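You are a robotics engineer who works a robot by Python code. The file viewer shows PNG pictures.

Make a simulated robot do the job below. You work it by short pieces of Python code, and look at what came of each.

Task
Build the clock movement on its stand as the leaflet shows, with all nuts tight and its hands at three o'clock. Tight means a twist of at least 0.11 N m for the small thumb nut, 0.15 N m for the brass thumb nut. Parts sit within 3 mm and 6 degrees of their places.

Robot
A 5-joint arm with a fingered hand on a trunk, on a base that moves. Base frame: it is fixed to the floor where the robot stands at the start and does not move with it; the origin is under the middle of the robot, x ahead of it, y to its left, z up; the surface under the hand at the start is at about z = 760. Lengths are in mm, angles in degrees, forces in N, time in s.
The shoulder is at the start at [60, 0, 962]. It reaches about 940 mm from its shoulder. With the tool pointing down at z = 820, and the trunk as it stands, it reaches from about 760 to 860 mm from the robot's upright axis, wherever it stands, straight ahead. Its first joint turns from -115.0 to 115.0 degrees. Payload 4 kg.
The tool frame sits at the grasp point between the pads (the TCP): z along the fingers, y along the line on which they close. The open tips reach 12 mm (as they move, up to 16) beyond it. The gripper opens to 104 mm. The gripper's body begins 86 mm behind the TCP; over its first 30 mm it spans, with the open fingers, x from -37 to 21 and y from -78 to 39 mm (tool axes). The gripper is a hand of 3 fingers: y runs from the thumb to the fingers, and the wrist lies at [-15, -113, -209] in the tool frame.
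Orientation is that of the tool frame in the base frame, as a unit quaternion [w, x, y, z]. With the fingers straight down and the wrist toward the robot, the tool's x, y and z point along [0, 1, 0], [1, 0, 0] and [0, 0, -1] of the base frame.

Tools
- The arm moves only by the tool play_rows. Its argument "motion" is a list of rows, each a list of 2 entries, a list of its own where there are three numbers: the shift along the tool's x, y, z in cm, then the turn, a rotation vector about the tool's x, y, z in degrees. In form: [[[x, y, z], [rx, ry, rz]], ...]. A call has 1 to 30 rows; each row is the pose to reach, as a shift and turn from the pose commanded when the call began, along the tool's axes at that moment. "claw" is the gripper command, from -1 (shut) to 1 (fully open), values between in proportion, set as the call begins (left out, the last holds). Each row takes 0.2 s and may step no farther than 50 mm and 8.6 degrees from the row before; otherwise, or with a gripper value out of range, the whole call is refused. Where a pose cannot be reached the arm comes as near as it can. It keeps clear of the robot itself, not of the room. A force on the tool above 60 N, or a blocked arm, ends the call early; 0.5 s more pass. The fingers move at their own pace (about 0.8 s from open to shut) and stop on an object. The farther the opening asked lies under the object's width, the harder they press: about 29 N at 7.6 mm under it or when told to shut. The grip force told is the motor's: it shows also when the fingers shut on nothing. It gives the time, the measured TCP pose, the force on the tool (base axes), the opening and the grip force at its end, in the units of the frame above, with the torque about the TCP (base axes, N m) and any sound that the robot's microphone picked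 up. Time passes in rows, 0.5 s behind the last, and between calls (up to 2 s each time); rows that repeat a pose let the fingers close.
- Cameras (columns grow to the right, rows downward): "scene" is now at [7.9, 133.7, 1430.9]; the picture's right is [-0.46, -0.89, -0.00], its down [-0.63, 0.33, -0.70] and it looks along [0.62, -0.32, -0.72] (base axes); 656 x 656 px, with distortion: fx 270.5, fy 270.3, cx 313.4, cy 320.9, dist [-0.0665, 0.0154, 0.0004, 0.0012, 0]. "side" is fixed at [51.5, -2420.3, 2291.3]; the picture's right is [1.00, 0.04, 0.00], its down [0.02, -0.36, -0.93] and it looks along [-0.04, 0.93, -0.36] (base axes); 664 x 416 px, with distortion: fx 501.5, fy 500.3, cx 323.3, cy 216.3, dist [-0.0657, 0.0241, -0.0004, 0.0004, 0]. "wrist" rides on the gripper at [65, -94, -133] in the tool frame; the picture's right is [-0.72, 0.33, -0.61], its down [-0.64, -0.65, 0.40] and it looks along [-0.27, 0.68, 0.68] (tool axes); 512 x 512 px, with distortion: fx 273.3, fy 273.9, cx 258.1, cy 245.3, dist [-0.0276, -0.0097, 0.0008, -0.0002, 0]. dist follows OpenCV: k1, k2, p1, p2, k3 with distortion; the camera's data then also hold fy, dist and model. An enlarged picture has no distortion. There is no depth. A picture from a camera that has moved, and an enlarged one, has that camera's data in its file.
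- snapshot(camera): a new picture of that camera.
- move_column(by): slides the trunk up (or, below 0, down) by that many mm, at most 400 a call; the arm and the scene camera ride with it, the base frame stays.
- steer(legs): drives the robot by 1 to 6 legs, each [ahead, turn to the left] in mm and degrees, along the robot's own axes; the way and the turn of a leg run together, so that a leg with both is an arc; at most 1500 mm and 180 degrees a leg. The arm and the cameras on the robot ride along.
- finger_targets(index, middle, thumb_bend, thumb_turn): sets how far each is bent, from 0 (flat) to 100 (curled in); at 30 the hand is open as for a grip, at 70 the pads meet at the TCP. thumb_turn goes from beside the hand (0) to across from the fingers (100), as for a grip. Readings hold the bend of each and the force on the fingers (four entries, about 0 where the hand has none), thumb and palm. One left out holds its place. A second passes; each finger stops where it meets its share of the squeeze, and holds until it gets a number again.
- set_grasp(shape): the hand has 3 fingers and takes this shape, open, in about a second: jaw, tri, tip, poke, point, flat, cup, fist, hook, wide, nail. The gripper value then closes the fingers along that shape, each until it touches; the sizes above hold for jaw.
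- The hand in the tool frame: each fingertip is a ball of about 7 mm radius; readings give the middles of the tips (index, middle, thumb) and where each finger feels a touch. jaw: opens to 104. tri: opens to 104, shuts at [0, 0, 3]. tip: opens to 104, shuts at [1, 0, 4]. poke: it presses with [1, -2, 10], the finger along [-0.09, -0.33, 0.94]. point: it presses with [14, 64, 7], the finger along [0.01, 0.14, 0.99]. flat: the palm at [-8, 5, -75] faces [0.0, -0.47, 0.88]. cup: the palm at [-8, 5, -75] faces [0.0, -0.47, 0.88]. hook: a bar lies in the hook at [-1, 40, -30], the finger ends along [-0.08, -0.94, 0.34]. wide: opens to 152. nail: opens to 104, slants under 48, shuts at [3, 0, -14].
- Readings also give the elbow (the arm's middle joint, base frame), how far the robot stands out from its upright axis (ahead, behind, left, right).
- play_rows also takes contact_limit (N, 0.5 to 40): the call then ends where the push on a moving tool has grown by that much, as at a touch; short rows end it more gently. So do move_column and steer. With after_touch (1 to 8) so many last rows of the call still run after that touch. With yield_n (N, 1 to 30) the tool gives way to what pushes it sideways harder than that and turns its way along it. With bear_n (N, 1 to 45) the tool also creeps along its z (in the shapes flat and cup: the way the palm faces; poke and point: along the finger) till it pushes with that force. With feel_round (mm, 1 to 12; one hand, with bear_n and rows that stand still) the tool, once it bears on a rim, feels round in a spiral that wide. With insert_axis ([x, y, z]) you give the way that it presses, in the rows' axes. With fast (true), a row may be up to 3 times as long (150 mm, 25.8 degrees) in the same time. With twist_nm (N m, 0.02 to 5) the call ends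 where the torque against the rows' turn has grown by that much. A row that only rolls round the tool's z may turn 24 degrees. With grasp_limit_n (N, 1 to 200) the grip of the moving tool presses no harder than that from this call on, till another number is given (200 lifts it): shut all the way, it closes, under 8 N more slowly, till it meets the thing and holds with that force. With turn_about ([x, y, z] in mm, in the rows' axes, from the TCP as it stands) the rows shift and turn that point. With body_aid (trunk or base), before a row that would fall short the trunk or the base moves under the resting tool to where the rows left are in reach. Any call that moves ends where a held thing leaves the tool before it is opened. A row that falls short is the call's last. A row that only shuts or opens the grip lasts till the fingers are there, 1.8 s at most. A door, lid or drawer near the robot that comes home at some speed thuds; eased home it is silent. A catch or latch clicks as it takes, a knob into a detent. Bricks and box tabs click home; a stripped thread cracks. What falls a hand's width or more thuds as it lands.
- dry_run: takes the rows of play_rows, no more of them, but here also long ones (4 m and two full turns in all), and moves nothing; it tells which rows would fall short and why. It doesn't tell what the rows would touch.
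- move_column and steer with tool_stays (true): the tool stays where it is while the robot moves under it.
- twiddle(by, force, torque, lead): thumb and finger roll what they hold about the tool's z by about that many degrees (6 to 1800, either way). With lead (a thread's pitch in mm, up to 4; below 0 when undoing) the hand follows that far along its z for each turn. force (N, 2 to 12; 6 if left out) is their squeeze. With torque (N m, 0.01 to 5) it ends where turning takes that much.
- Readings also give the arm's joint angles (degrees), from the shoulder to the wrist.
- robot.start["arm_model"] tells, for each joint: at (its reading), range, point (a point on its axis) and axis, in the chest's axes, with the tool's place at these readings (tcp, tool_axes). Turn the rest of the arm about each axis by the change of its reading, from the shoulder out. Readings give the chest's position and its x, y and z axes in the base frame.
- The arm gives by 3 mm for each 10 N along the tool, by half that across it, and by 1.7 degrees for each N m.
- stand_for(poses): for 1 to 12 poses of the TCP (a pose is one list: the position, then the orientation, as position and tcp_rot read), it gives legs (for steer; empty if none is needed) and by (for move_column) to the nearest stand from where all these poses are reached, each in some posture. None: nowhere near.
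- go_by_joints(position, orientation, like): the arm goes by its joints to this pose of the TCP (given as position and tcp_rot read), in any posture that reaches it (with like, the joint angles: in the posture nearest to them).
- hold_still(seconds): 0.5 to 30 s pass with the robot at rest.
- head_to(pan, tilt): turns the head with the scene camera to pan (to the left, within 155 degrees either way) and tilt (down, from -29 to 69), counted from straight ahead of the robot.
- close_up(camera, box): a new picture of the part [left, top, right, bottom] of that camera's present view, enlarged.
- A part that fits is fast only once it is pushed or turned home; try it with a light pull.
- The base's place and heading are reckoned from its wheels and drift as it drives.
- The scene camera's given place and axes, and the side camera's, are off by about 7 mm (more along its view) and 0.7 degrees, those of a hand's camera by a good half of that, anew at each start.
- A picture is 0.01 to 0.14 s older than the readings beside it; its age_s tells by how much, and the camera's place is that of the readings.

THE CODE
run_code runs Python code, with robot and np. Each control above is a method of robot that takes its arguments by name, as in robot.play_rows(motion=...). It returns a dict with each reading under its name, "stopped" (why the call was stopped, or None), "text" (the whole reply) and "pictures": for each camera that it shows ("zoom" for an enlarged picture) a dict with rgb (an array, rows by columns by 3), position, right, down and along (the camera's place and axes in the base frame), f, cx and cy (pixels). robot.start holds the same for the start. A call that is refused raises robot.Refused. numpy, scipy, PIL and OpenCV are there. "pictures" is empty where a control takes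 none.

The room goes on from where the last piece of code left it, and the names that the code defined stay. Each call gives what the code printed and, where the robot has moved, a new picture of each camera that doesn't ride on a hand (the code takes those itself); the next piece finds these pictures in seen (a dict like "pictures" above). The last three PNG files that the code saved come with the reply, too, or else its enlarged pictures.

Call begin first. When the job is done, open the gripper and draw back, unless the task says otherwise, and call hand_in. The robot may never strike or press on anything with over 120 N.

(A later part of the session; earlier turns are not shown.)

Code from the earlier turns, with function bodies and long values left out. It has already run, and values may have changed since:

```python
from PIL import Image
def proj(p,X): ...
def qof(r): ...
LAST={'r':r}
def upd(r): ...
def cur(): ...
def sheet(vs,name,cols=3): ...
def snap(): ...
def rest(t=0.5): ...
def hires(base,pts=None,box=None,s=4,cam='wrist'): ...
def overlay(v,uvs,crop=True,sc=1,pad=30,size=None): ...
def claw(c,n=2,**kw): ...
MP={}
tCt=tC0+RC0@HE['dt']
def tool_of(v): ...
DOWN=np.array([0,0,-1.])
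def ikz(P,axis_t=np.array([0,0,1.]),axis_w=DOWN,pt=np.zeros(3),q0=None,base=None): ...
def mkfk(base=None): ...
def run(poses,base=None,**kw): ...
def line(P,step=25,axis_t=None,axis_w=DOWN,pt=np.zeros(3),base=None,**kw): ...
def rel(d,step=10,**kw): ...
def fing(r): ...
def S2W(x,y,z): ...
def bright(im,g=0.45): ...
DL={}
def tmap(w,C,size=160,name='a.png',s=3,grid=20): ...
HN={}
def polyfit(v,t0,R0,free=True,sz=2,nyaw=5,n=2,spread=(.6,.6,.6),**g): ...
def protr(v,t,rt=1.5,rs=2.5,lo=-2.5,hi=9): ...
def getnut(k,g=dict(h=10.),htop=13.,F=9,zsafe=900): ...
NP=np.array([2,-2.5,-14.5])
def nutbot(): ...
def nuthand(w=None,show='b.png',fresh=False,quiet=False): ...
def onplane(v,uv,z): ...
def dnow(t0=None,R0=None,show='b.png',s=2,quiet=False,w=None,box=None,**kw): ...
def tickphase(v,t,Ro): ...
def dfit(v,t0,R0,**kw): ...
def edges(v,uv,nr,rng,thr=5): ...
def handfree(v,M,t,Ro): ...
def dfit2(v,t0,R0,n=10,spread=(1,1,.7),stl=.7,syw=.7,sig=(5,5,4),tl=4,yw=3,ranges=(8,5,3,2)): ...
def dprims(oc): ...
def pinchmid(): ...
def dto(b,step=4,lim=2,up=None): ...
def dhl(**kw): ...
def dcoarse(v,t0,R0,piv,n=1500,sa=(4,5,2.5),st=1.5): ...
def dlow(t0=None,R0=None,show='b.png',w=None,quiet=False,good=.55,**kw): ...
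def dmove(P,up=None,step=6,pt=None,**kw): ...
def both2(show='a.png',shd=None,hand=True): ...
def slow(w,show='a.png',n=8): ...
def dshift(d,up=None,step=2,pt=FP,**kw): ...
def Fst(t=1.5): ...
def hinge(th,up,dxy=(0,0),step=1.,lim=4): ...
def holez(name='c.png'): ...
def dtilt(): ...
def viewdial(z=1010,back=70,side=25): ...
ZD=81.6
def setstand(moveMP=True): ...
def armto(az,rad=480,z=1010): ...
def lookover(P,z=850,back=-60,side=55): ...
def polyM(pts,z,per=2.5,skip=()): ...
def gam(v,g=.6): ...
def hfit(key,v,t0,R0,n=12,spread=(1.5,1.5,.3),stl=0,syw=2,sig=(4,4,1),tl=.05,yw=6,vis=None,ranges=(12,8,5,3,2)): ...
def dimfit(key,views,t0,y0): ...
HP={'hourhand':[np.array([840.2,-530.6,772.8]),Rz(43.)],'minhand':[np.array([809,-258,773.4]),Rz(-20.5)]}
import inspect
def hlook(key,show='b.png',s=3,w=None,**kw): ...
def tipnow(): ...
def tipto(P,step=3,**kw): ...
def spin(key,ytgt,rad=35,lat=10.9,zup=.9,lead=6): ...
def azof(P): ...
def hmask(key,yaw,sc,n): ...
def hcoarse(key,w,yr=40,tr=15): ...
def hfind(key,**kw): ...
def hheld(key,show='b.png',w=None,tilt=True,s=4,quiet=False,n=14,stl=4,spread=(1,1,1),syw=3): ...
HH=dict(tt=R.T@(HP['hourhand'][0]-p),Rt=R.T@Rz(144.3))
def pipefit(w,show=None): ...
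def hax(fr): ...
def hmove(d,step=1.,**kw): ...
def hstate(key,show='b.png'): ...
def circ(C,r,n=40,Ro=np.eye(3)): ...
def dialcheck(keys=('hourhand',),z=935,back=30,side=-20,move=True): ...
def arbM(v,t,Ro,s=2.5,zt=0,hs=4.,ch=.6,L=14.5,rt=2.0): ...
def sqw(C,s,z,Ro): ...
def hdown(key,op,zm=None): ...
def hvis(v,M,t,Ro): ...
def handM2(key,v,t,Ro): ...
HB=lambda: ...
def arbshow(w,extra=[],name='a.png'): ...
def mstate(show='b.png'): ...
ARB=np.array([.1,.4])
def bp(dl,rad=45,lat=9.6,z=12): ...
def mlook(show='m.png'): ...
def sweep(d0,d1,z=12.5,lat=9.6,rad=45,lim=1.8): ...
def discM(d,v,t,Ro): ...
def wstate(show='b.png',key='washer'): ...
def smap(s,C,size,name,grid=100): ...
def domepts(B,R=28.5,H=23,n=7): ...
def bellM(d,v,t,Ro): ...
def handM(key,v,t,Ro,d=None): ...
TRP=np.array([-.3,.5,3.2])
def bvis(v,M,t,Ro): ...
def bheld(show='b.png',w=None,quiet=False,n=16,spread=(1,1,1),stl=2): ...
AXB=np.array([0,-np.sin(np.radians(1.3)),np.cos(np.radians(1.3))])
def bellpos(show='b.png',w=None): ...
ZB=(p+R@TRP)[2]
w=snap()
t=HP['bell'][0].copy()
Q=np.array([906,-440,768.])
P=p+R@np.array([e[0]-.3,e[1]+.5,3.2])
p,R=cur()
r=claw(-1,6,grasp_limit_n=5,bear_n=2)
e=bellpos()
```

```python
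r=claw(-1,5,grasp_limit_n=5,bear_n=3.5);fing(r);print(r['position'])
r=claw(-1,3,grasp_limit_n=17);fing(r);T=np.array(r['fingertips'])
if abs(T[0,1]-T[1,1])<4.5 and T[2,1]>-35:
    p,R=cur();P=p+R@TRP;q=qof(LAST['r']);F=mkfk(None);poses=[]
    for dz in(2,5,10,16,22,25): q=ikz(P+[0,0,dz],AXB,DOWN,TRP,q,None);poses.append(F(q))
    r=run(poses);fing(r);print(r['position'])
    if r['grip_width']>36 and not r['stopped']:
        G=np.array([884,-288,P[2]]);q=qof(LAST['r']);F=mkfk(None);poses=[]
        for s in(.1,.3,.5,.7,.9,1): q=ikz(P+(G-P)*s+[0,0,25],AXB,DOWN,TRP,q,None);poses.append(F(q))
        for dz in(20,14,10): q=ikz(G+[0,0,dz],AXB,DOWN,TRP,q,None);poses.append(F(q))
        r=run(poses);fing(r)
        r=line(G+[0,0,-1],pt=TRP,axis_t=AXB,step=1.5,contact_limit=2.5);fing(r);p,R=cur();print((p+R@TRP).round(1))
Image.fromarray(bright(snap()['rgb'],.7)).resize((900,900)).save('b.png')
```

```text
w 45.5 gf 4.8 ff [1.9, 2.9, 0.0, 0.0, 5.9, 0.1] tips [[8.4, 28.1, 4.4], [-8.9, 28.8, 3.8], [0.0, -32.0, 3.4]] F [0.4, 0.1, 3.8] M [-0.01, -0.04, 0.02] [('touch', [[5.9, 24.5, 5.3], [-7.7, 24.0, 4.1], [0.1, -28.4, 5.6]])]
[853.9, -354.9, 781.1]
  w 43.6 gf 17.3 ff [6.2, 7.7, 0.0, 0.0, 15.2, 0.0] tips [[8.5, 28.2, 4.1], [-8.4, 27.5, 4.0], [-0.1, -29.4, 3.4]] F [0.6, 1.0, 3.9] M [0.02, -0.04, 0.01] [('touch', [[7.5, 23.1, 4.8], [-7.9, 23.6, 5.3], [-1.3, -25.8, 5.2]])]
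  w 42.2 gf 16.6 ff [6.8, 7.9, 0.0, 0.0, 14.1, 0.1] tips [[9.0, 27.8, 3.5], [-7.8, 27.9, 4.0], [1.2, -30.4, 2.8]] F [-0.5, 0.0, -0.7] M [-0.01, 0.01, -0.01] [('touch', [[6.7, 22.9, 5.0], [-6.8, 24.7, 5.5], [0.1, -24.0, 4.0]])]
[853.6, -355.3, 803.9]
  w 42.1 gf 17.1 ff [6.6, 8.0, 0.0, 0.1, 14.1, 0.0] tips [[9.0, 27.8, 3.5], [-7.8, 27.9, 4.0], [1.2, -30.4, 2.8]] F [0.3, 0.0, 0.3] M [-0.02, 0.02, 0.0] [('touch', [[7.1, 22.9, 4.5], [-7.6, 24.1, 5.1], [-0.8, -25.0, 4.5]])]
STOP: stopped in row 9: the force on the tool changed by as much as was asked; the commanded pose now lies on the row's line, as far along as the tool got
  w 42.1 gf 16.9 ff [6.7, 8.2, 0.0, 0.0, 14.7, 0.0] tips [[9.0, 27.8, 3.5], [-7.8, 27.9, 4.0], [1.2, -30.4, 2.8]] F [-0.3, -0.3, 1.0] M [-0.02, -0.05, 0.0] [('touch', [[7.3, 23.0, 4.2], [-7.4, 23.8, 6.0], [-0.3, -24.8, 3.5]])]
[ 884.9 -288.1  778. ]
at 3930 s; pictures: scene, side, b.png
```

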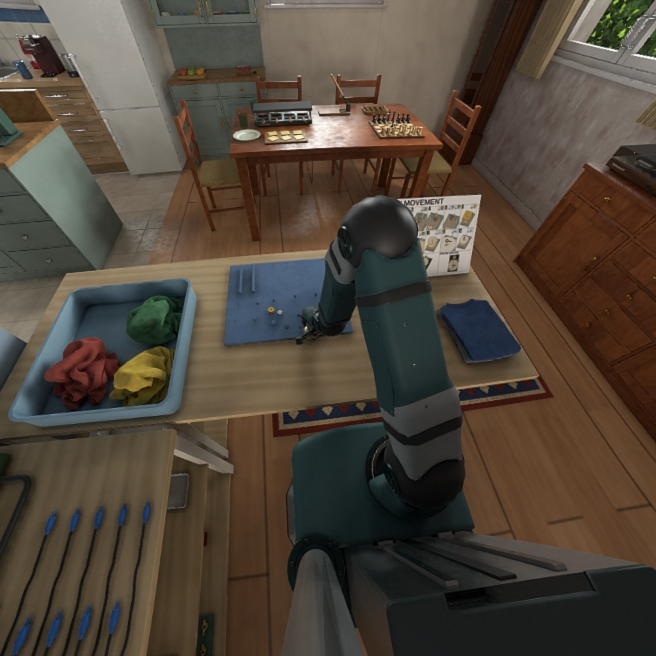

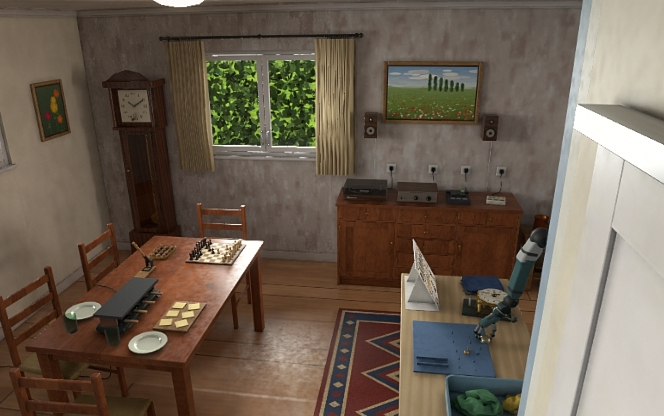

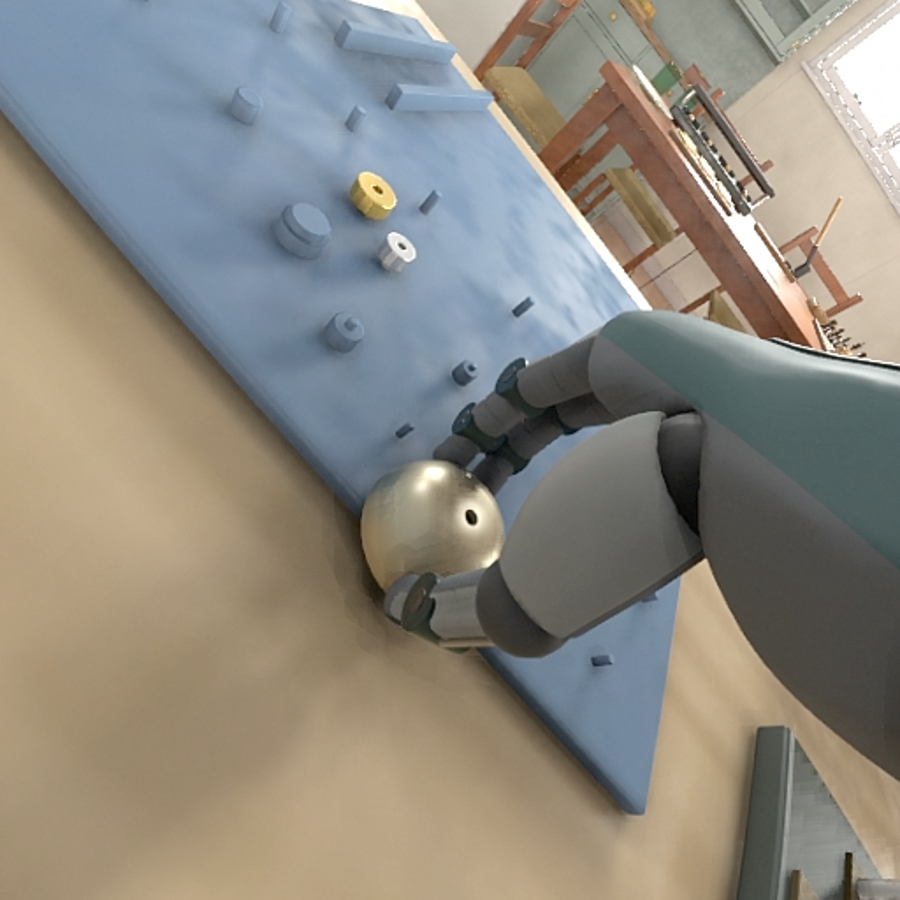

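```python
r=rel([0,0,6],step=2);p,R=cur();HH.update(tt=np.array([0,-1,-10.5]),Rt=R.T)
def bimg(): 
    w=snap();p,R=tool_of(w);return hires(w,box=[190,245,310,365],s=4)['rgb']
ims=[bimg()]
for i in range(5):
    r=rest(5);print(r['grip_width'],r['grip_force'],r['finger forces'],r['mean force'],r['fingertips'])
ims.append(bimg());h=min(a.shape[0] for a in ims);wd=min(a.shape[1] for a in ims);sheet([a[:h,:wd] for a in ims],'a.png',2)
```

```text
42.0 17.1 [6.9, 8.8, 0.0, 0.1, 14.9, 0.0] [0.05, -0.17, -0.81] [[9.0, 27.8, 3.5], [-7.8, 27.9, 4.0], [1.2, -30.4, 2.8]]
42.0 17.2 [7.1, 8.8, 0.0, 0.1, 15.0, 0.0] [0.05, -0.08, -0.82] [[9.0, 27.8, 3.5], [-7.8, 27.9, 4.0], [1.2, -30.4, 2.8]]
41.3 17.2 [6.5, 8.2, 0.0, 0.0, 14.2, 0.1] [-0.02, 0.0, -0.72] [[9.0, 27.8, 3.5], [-9.3, 27.5, 4.2], [1.2, -30.4, 2.8]]
41.0 17.5 [6.3, 8.8, 0.0, 0.1, 14.7, 0.0] [0.04, 0.03, -0.93] [[9.0, 27.8, 3.5], [-9.3, 27.5, 4.2], [0.7, -29.9, 2.6]]
41.0 17.3 [6.5, 8.6, 0.1, 0.0, 14.6, 0.1] [0.08, 0.1, -0.82] [[9.0, 27.8, 3.5], [-9.3, 27.5, 4.2], [0.7, -29.9, 2.6]]
at 3956 s; pictures: scene, side, a.png
```

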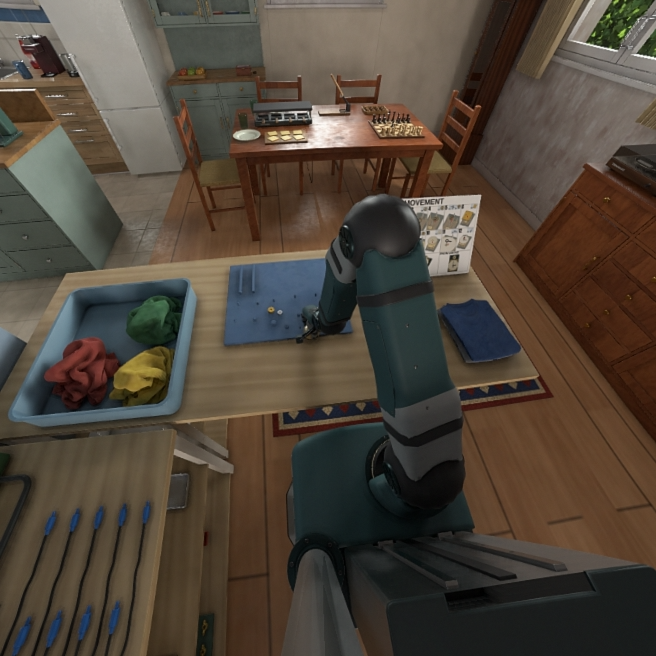

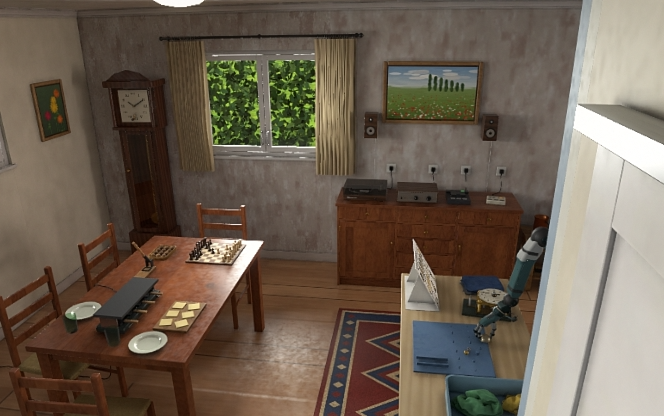

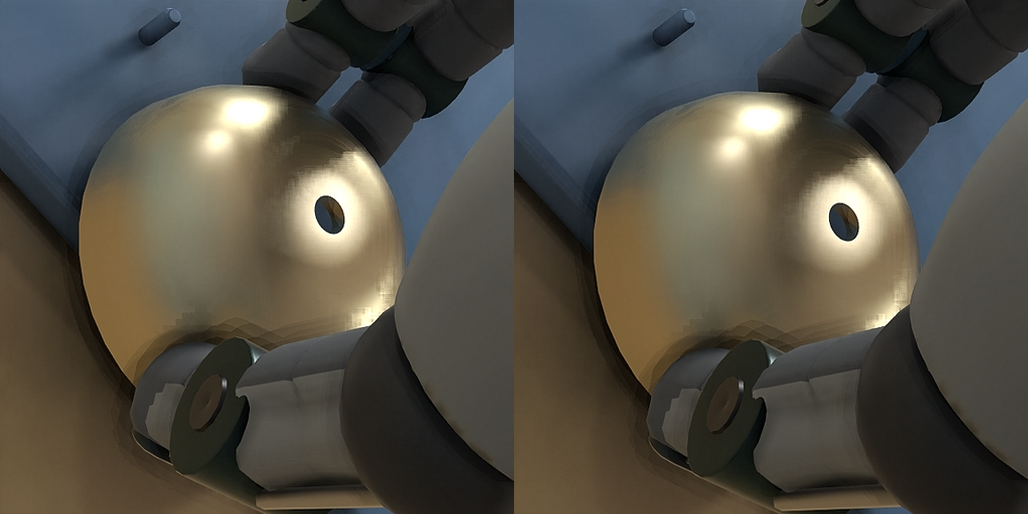

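```python
p,R=cur();P=p+R@TRP
r=line([P[0],P[1],775],pt=TRP,axis_t=AXB,step=1.,contact_limit=2.5);fing(r)
r=claw(64/52-1,5,grasp_limit_n=200);rel([0,0,25],step=5);p,R=cur();line([p[0],p[1],840],step=10)
HP['bell'][0]=np.array([P[0],P[1],791.7]);bellpos(None)
r=upd(robot.set_grasp(shape='nail'));claw(27/52-1,4,grasp_limit_n=200)
P=np.array([795,-391.5,779.]);line(P+[0,0,50],pt=NP,step=15);line(P+[0,0,24],pt=NP,step=8,contact_limit=3)
w=snap();v=hires(w,[P+[a,b,c] for a in(-16,16) for b in(-16,16) for c in(-12,3)],s=6);vs=gam(v,.8)
Image.fromarray(overlay(vs,[proj(v,circ(P,8)),proj(v,circ(P-[0,0,11.3],8))],size=900,crop=False)).save('a.png')
```

```text
STOP: stopped in row 7: the force on the tool changed by as much as was asked; the commanded pose now lies on the row's line, as far along as the tool got
  w 41.0 gf 17.2 ff [6.6, 9.0, 0.0, 0.0, 15.4, 0.1] tips [[8.6, 25.7, 4.5], [-9.3, 27.5, 4.2], [0.7, -29.9, 2.6]] F [0.8, 0.0, 1.3] M [0.04, -0.05, 0.0] [('touch', [[7.4, 22.8, 4.7], [-7.7, 23.9, 5.7], [-0.8, -26.4, 5.2]])]
bell [ 885.4 -287.4  791.6] in tool [-1.3 -0.3 47. ] 0.585
at 3970 s; pictures: scene, side, a.png
```

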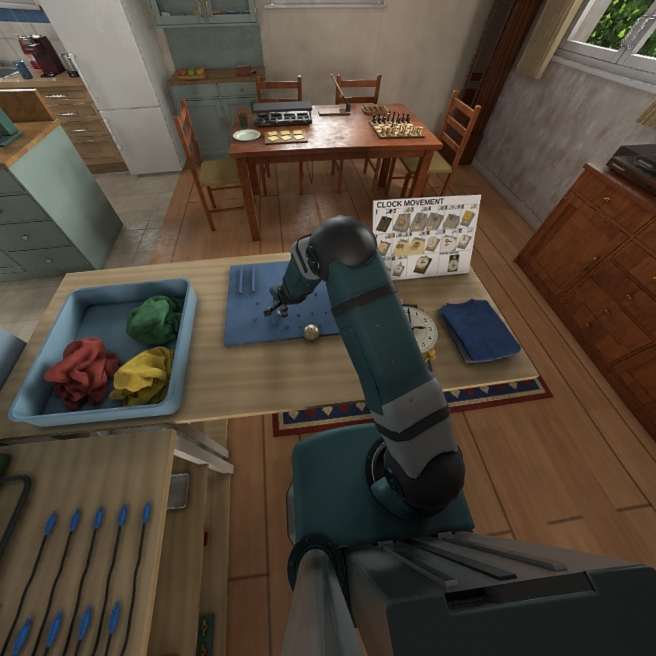

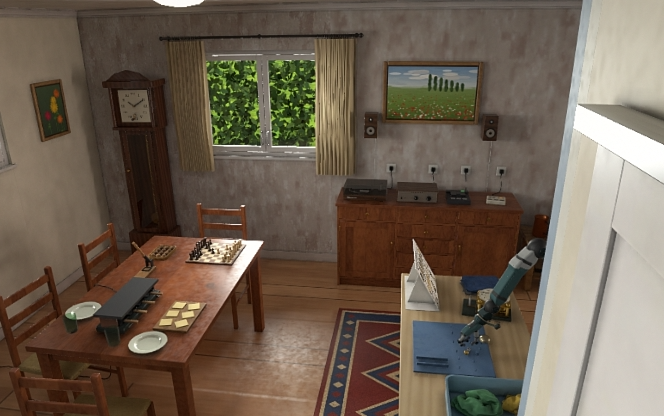

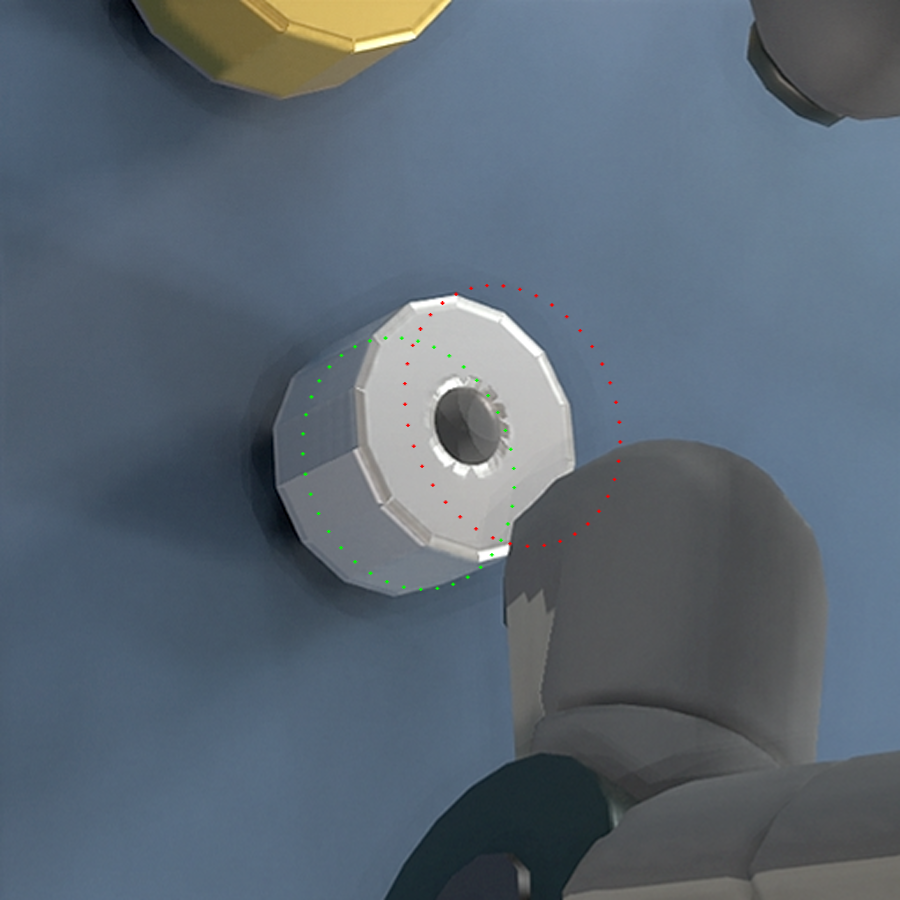

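```python
P=onplane(v,np.array([468,425])*max(v['rgb'].shape[:2])/900,777.5);print(P.round(1));res=[]
for h in(8.,9.,10.):
  for zt in (776.7,779.7):
    P=onplane(v,np.array([468,425])*max(v['rgb'].shape[:2])/900,zt)
    t,Ro,info=polyfit(v,P,np.eye(3),free=False,sz=2.5,nyaw=5,n=3,R=8.,h=h,N=12,rb=2.1,c=.45);print(h,zt,t.round(1),info['score']);res.append((info['score'],h,t,info))
s,h,t,info=max(res,key=lambda a:a[0]);Image.fromarray(overlay(vs,info['uv'],size=700,pad=80)).save('a.png')
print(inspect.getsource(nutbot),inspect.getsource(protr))
```

```text
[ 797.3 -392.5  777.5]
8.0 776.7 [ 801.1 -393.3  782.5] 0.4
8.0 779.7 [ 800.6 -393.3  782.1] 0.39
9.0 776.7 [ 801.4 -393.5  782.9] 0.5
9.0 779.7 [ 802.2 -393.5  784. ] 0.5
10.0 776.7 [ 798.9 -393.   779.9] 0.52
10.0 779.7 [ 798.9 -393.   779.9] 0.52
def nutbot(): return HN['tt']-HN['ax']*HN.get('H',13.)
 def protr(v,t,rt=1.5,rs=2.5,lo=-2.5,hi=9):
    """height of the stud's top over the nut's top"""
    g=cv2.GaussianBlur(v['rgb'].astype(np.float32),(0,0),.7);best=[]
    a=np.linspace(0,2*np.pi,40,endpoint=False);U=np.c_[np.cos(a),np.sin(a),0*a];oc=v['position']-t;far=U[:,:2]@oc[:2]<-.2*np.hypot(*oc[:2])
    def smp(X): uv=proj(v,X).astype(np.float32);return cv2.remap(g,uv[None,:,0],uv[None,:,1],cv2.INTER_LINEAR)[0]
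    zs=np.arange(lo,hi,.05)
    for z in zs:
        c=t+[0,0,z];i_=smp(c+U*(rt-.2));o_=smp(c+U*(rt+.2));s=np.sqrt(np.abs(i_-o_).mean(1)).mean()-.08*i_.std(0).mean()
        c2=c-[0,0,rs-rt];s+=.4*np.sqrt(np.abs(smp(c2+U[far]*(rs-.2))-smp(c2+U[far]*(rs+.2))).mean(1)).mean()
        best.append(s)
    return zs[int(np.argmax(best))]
at 3970 s; pictures: a.png
```

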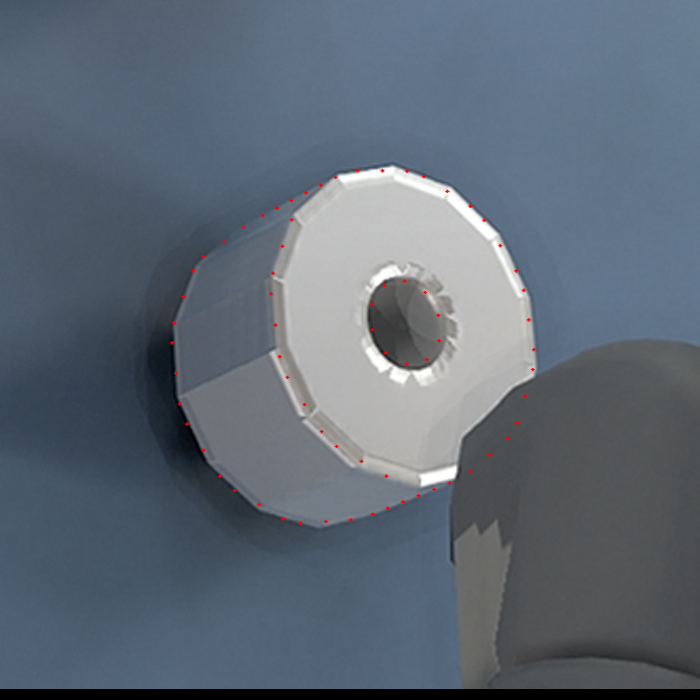

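```python
P0=np.array([798.5,-393,779.]);p,R=cur();line(p+R@np.array([-45,-40,-6]),step=12,contact_limit=3)
w2=snap();v2=hires(w2,[P0+[a,b,c] for a in(-16,16) for b in(-16,16) for c in(-12,3)],s=6);res=[]
for R_ in(8.,8.5):
  for h in(9.,10.,11.):
    t,Ro,info=polyfit(v,P0,np.eye(3),free=False,sz=3,nyaw=5,n=3,R=R_,h=h,N=14,rb=2.15,c=.45);print(R_,h,t.round(1),info['score']);res.append((info['score'],h,t,info,R_))
s,h,t,info,R_=max(res,key=lambda a:a[0])
sheet([overlay(vs,info['uv'],size=700,pad=80),overlay(gam(v2,.6),[proj(v2,circ(t,R_)),proj(v2,circ(t-[0,0,h],R_))],size=700,pad=60)],'a.png',2)
```

```text
8.0 9.0 [ 799.6 -393.1  780.8] 0.54
8.0 10.0 [ 798.9 -392.9  780. ] 0.68
8.0 11.0 [ 799.4 -393.   780.6] 0.47
8.5 9.0 [ 793.  -391.6  772.3] 0.51
8.5 10.0 [ 793.  -391.6  772.3] 0.57
8.5 11.0 [ 790.8 -391.2  769.6] 0.52
at 3973 s; pictures: scene, side, a.png
```

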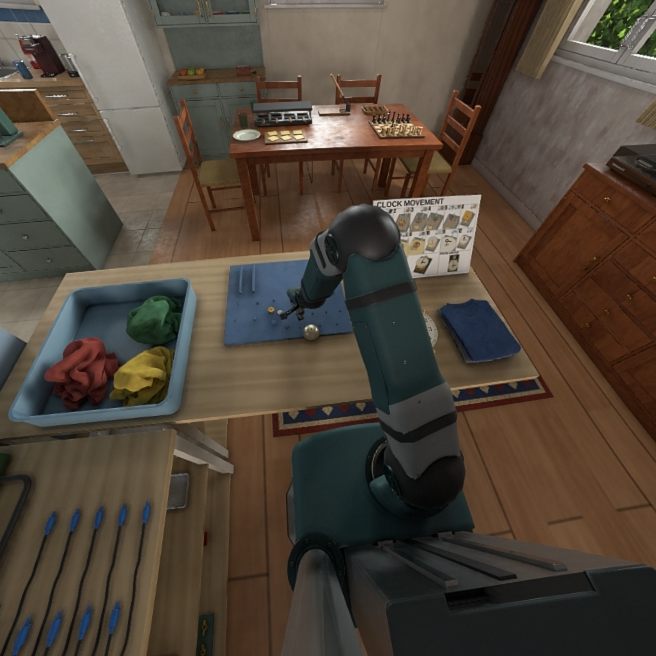

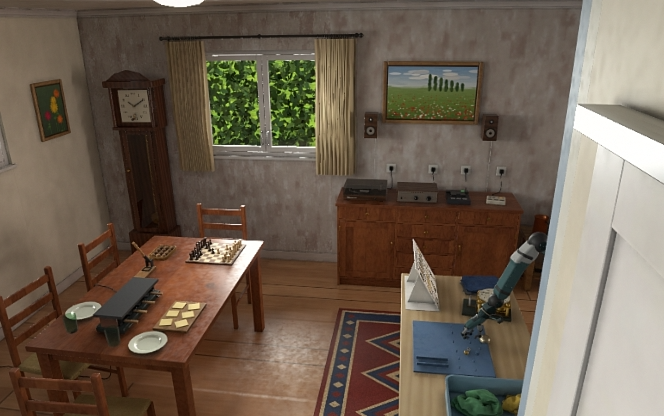

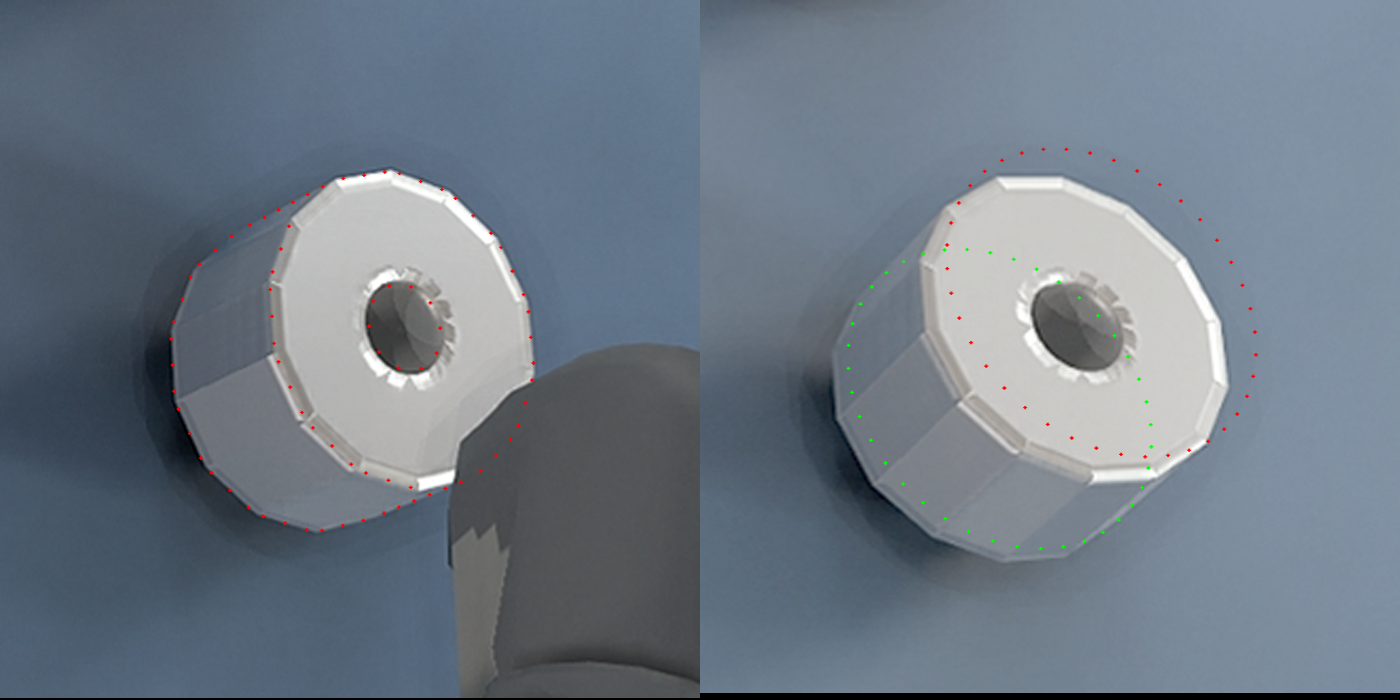

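```python
GS=dict(R=8.,h=10.,rb=2.15,c=.45);MP['snut']=np.array([798.6,-392.8,780.5])
p,R=cur();line([p[0],p[1],815],step=10)
ok=getnut('snut',g=GS,htop=12.7,F=8,zsafe=815)
```

```text
snut [ 798.  -392.5  779.2] [-0.6  0.3 -1.5] 0.68
  offset [ 0.6 -0.6 -8.4] 0.71
STOP: stopped in row 7: the force on the tool changed by as much as was asked; the commanded pose now lies on the row's line, as far along as the tool got
  touch at NP z 776.6 [[6.1, 16.5, -6.5], None, None]
  w 9.7 gf 4.0 ff [4.8, 0.0, 0.0, 0.0, 3.7, 0.0] tips [[4.5, 8.3, -12.9], [-8.3, -2.8, -54.3], [3.3, -17.4, -14.4]] F [-0.3, 0.4, 1.0] M [0.03, 0.03, -0.03] [('touch', [[3.2, 4.4, -12.0], None, [1.7, -10.4, -15.1]])]
  w 9.5 gf 3.7 ff [3.5, 0.1, 0.1, 0.1, 3.6, 0.1] tips [[4.5, 8.3, -12.9], [-8.3, -2.8, -54.3], [3.3, -17.4, -14.4]] F [0.1, 0.4, -0.3] M [-0.01, 0.02, 0.02] [('touch', [[2.4, 3.2, -12.1], None, [1.8, -11.0, -15.2]])]
nut in tool [  2.2  -3.6 -17.2] tilt [-0.7  5.2] 0.68 0.11
nut in tool [  2.2  -3.7 -17.2] tilt [-0.7  5. ] world tilt [-5.  -1.1] 0.75 0.15 tips [  4.5   8.3 -12.9] [  3.3 -17.4 -14.4]
at 3985 s; pictures: scene, side, a.png, b.png
```

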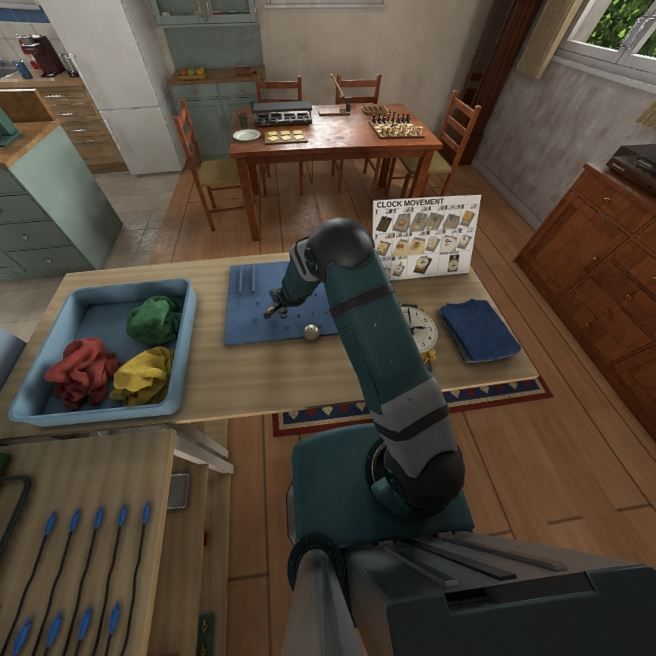

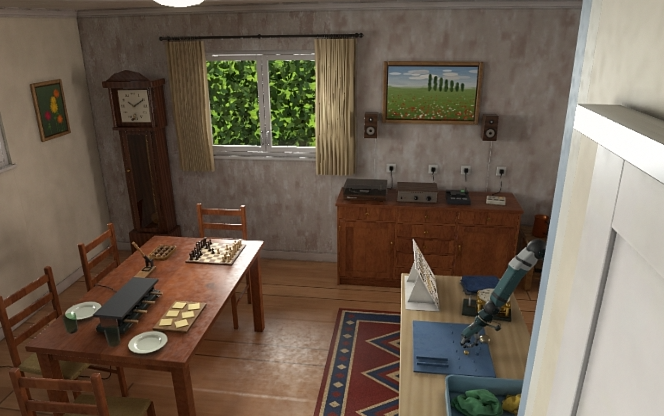

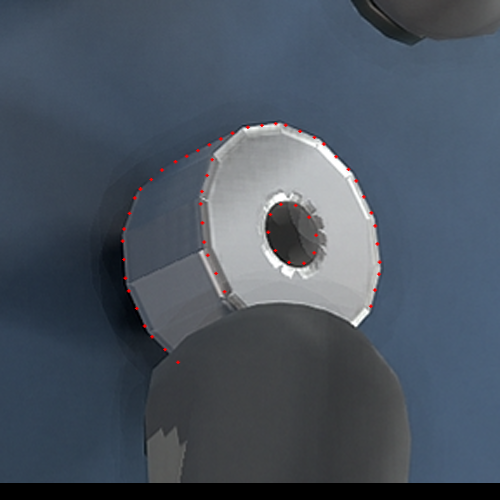

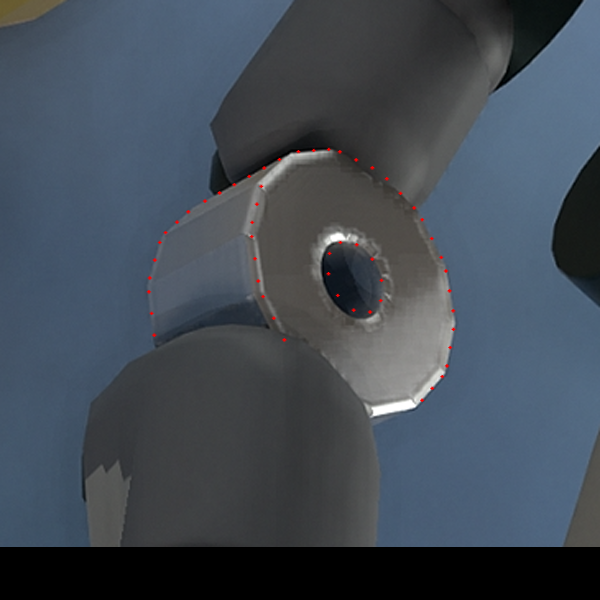

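```python
p,R=cur();P=p+R@NP
line([P[0],P[1],825],pt=NP,step=8);line([900,-190,830],pt=NP,step=16);nuthand(show=None)
line([905,-170,925],pt=NP,step=13)
def nax(fr=1.):
    a=-HN['ax']*fr+np.array([0,0,1.])*(1-fr);return a/np.linalg.norm(a)
print(HN['ax'])
def nstate(show='b.png',H=13):
    w=snap();nuthand(w,show=show);dnow(w=w,show=None,quiet=True,n=8,spread=(1.5,1.5,1),stl=.3,syw=1,tl=1,sig=(10,10,3),ranges=(9,5,3,2))
    e=(HN['t']-H*HN['R'][:,2]-DL['t'])@DL['R']-np.r_[ARB,0];print('  bottom from arbor',e.round(1),'F',LAST['r']['ft_force'],LAST['r']['finger forces'])
    arbshow(w,[circ(HN['t'],2.3,14)]);return e
AXH=nax();C=S2W(*ARB,110);line([C[0],C[1],908],axis_t=AXH,pt=nutbot(),step=13);DL['t']=S2W(0,0,ZD);e=nstate()
```

```text
nut in tool [  1.7  -3.7 -16.7] tilt [0.3 1.6] world tilt [-1.4 -0.3] 0.69 0.18 tips [  3.6   8.1 -13.1] [  2.1 -17.4 -16. ]
[ 0.01  0.03 -1.  ]
nut in tool [  0.4  -1.5 -15. ] tilt [0.4 4.2] world tilt [-2.5  1.1] 0.53 0.28 tips [  3.6   8.1 -13.1] [  2.1 -17.4 -16. ]
  bottom from arbor [ 1.6 -1.4 41.3] F [0.3, -0.2, -0.5] [4.4, 0.0, 0.0, 0.1, 4.6, 0.0]
at 3995 s; pictures: scene, side, b.png, a.png
```

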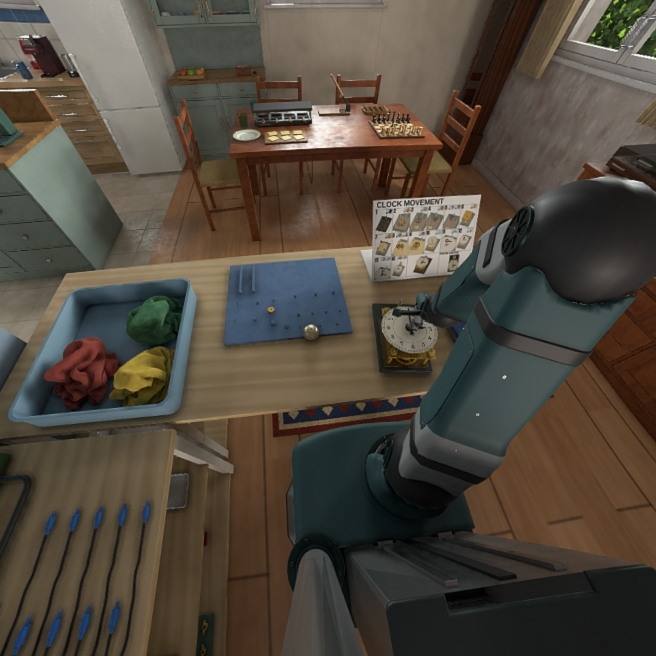

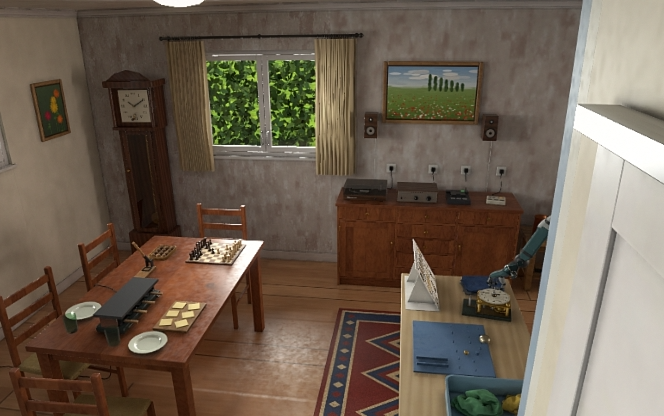

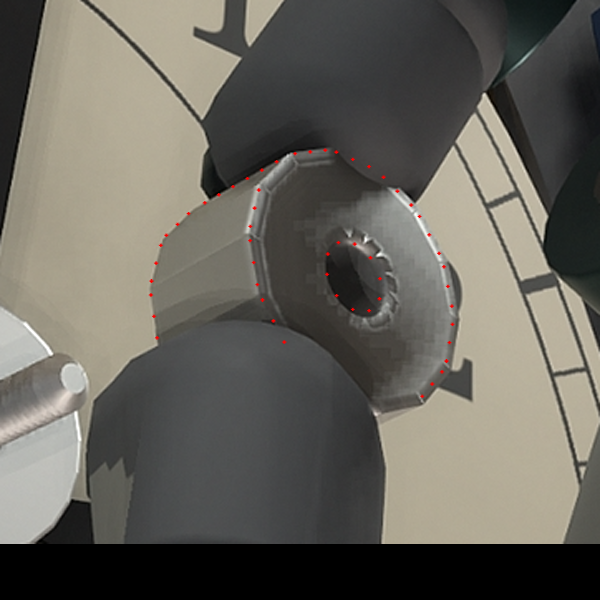

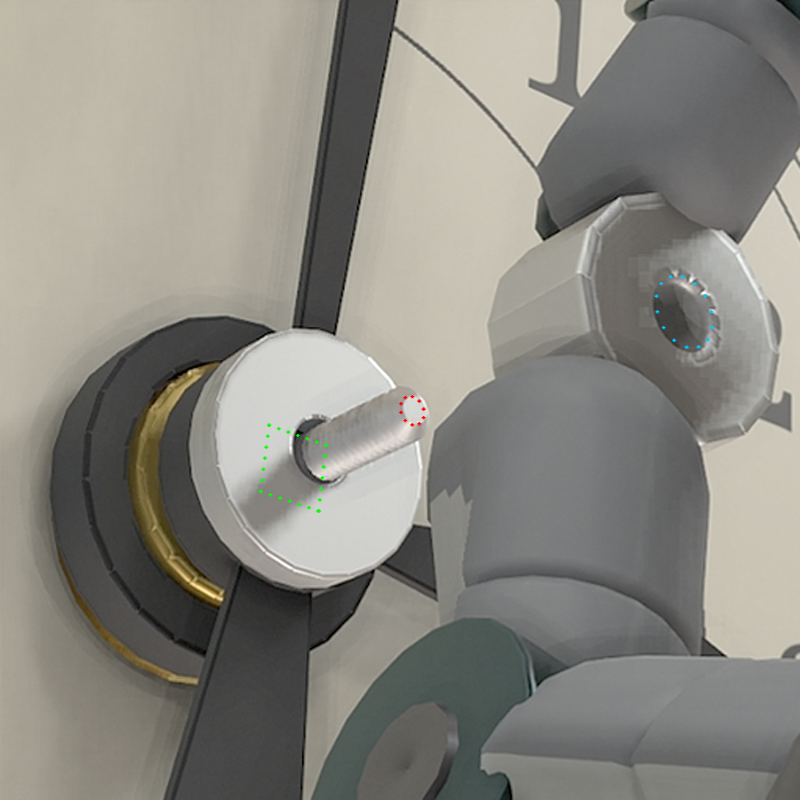

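```python
NY=-3.9;NAX=np.array([0.003,np.sin(np.radians(3.8)),-np.cos(np.radians(3.8))])
def npin():
    d=HN['tt']-tCt;return tCt+d*(NY-tCt[1])/d[1]
def nstate(show='b.png',H=13,fixax=True):
    w=snap();nuthand(w,show=show);dnow(w=w,show=None,quiet=True,n=8,spread=(1.5,1.5,1),stl=.3,syw=1,tl=1,sig=(10,10,3),ranges=(9,5,3,2))
    p,R=tool_of(w);HH['tt']=npin()-H*(NAX if fixax else HN['ax'])
    e=(p+R@HH['tt']-DL['t'])@DL['R']-np.r_[ARB,0];print('  pinned',npin().round(1),'bottom from arbor',e.round(1),'F',LAST['r']['ft_force'],LAST['r']['finger forces'])
    arbshow(w,[circ(p+R@npin(),2.3,14)]);return e
AXH=-NAX;e=nstate(None)
for i in range(4):
    hmove(DL['R']@(np.r_[-e[:2]*.85,30.5-e[2]]),step=2. if i==0 else 1,contact_limit=1.8);e=nstate()
    if np.hypot(*e[:2])<.45: break
```

```text
nut in tool [  1.5  -3.2 -17.2] tilt [0.8 3.9] world tilt [-2.5  0.6] 0.66 0.24 tips [  3.6   8.1 -13.1] [  2.1 -17.4 -16. ]
  pinned [  2.   -3.9 -18. ] bottom from arbor [-0.7 -3.1 44.3] F [0.3, -0.2, -0.5] [4.4, 0.0, 0.0, 0.1, 4.6, 0.0]
nut in tool [  0.6  -2.  -14.8] tilt [0.3 2. ] world tilt [ 1.7 -0.9] 0.58 0.23 tips [  3.9   8.1 -12.6] [  2.1 -17.4 -16. ]
  pinned [  2.   -3.9 -17.1] bottom from arbor [ 0.4  0.8 31.1] F [1.1, -0.3, -0.5] [4.2, 0.0, 0.0, 0.1, 4.3, 0.0]
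nut in tool [  1.6  -3.7 -16.8] tilt [0.6 1.2] world tilt [ 2.4 -1.5] 0.63 0.14 tips [  3.9   8.1 -12.6] [  2.1 -17.4 -16. ]
  pinned [  1.8  -3.9 -17.1] bottom from arbor [ 0.6 -0.1 31.1] F [0.9, 0.0, -0.6] [4.2, 0.1, 0.0, 0.0, 4.3, 0.0]
nut in tool [  1.7  -3.8 -16.9] tilt [0.5 1.1] world tilt [ 2.4 -1.5] 0.62 0.14 tips [  3.9   8.1 -12.6] [  2.1 -17.4 -16. ]
  pinned [  1.8  -3.9 -17.1] bottom from arbor [-0.3 -0.8 30.3] F [-0.1, 0.3, 0.4] [4.1, 0.0, 0.1, 0.1, 4.3, 0.0]
nut in tool [  0.5  -1.8 -14.5] tilt [0.3 1.7] world tilt [ 1.5 -0.9] 0.61 0.19 tips [  3.9   8.1 -12.6] [  2.1 -17.4 -16. ]
  pinned [  2.   -3.9 -17. ] bottom from arbor [-1.4  0.1 30.1] F [0.6, 0.2, 0.6] [4.2, 0.1, 0.0, 0.0, 4.3, 0.0]
at 3999 s; pictures: scene, side, b.png, a.png
```

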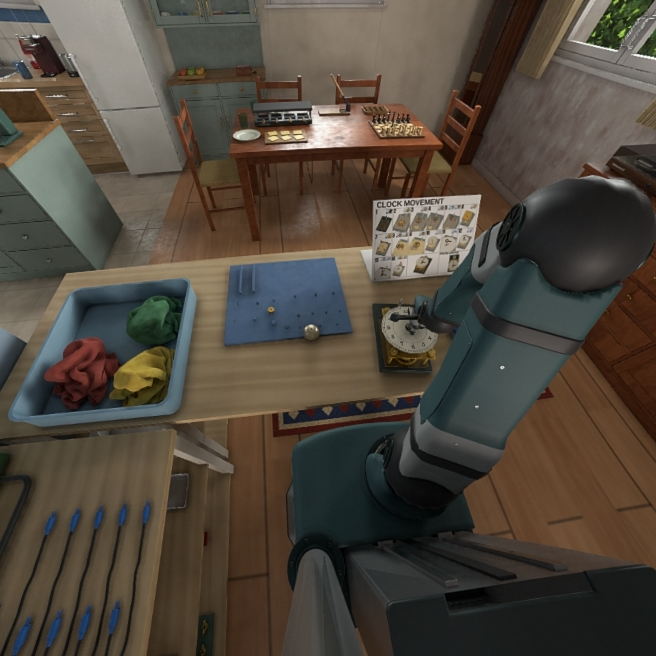

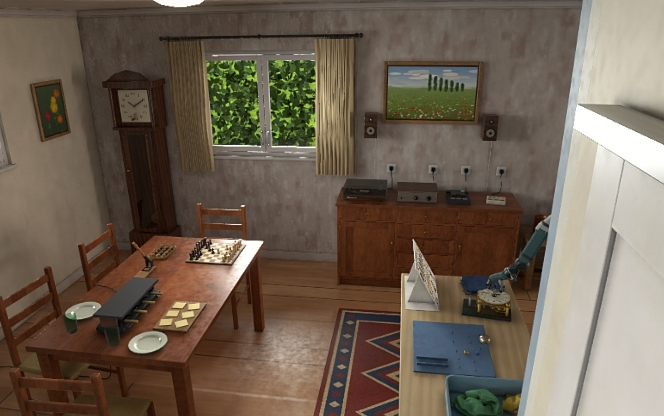

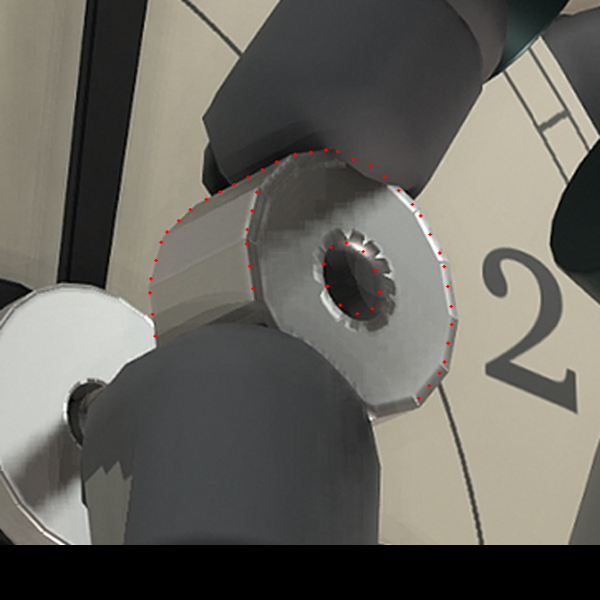

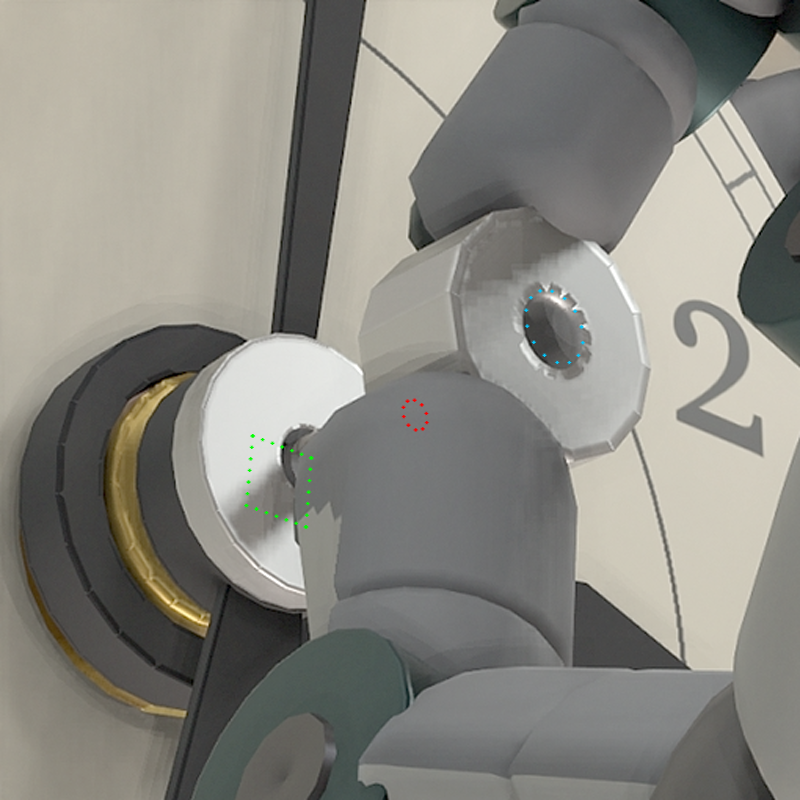

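```python
NAX=np.array([0.007,np.sin(np.radians(1.6)),-np.cos(np.radians(1.6))]);AXH=-NAX;e=nstate(None)
for i in range(5):
    hmove(DL['R']@(np.r_[-e[:2]*.7,(30.3-e[2])*.7]),step=.5,contact_limit=2.5);e=nstate()
    if np.hypot(*e[:2])<.5: break
```

```text
nut in tool [  1.6  -3.6 -16.8] tilt [0.6 1.1] world tilt [ 1.9 -1.3] 0.62 0.12 tips [  3.9   8.1 -12.6] [  2.1 -17.4 -16. ]
  pinned [  1.8  -3.9 -17.1] bottom from arbor [-1.   0.5 30.1] F [0.6, 0.2, 0.6] [4.2, 0.1, 0.0, 0.0, 4.3, 0.0]
nut in tool [  1.6  -3.6 -16.8] tilt [0.5 0.9] world tilt [ 0.9 -0.6] 0.66 0.16 tips [  3.9   8.1 -12.6] [  2.1 -17.4 -16. ]
  pinned [  1.8  -3.9 -17.1] bottom from arbor [-0.7  0.5 29.9] F [-0.4, 0.9, -0.4] [4.2, 0.1, 0.0, 0.0, 4.3, 0.1]
nut in tool [  1.6  -3.6 -16.7] tilt [0.5 1.1] world tilt [ 0.4 -0.4] 0.61 0.14 tips [  3.9   8.1 -12.6] [  2.1 -17.4 -16. ]
  pinned [  1.8  -3.9 -17.1] bottom from arbor [-0.3 -0.4 29.6] F [-0.4, -0.1, -0.1] [4.2, 0.1, 0.1, 0.0, 4.2, 0.0]
at 4000 s; pictures: scene, side, b.png, a.png
```

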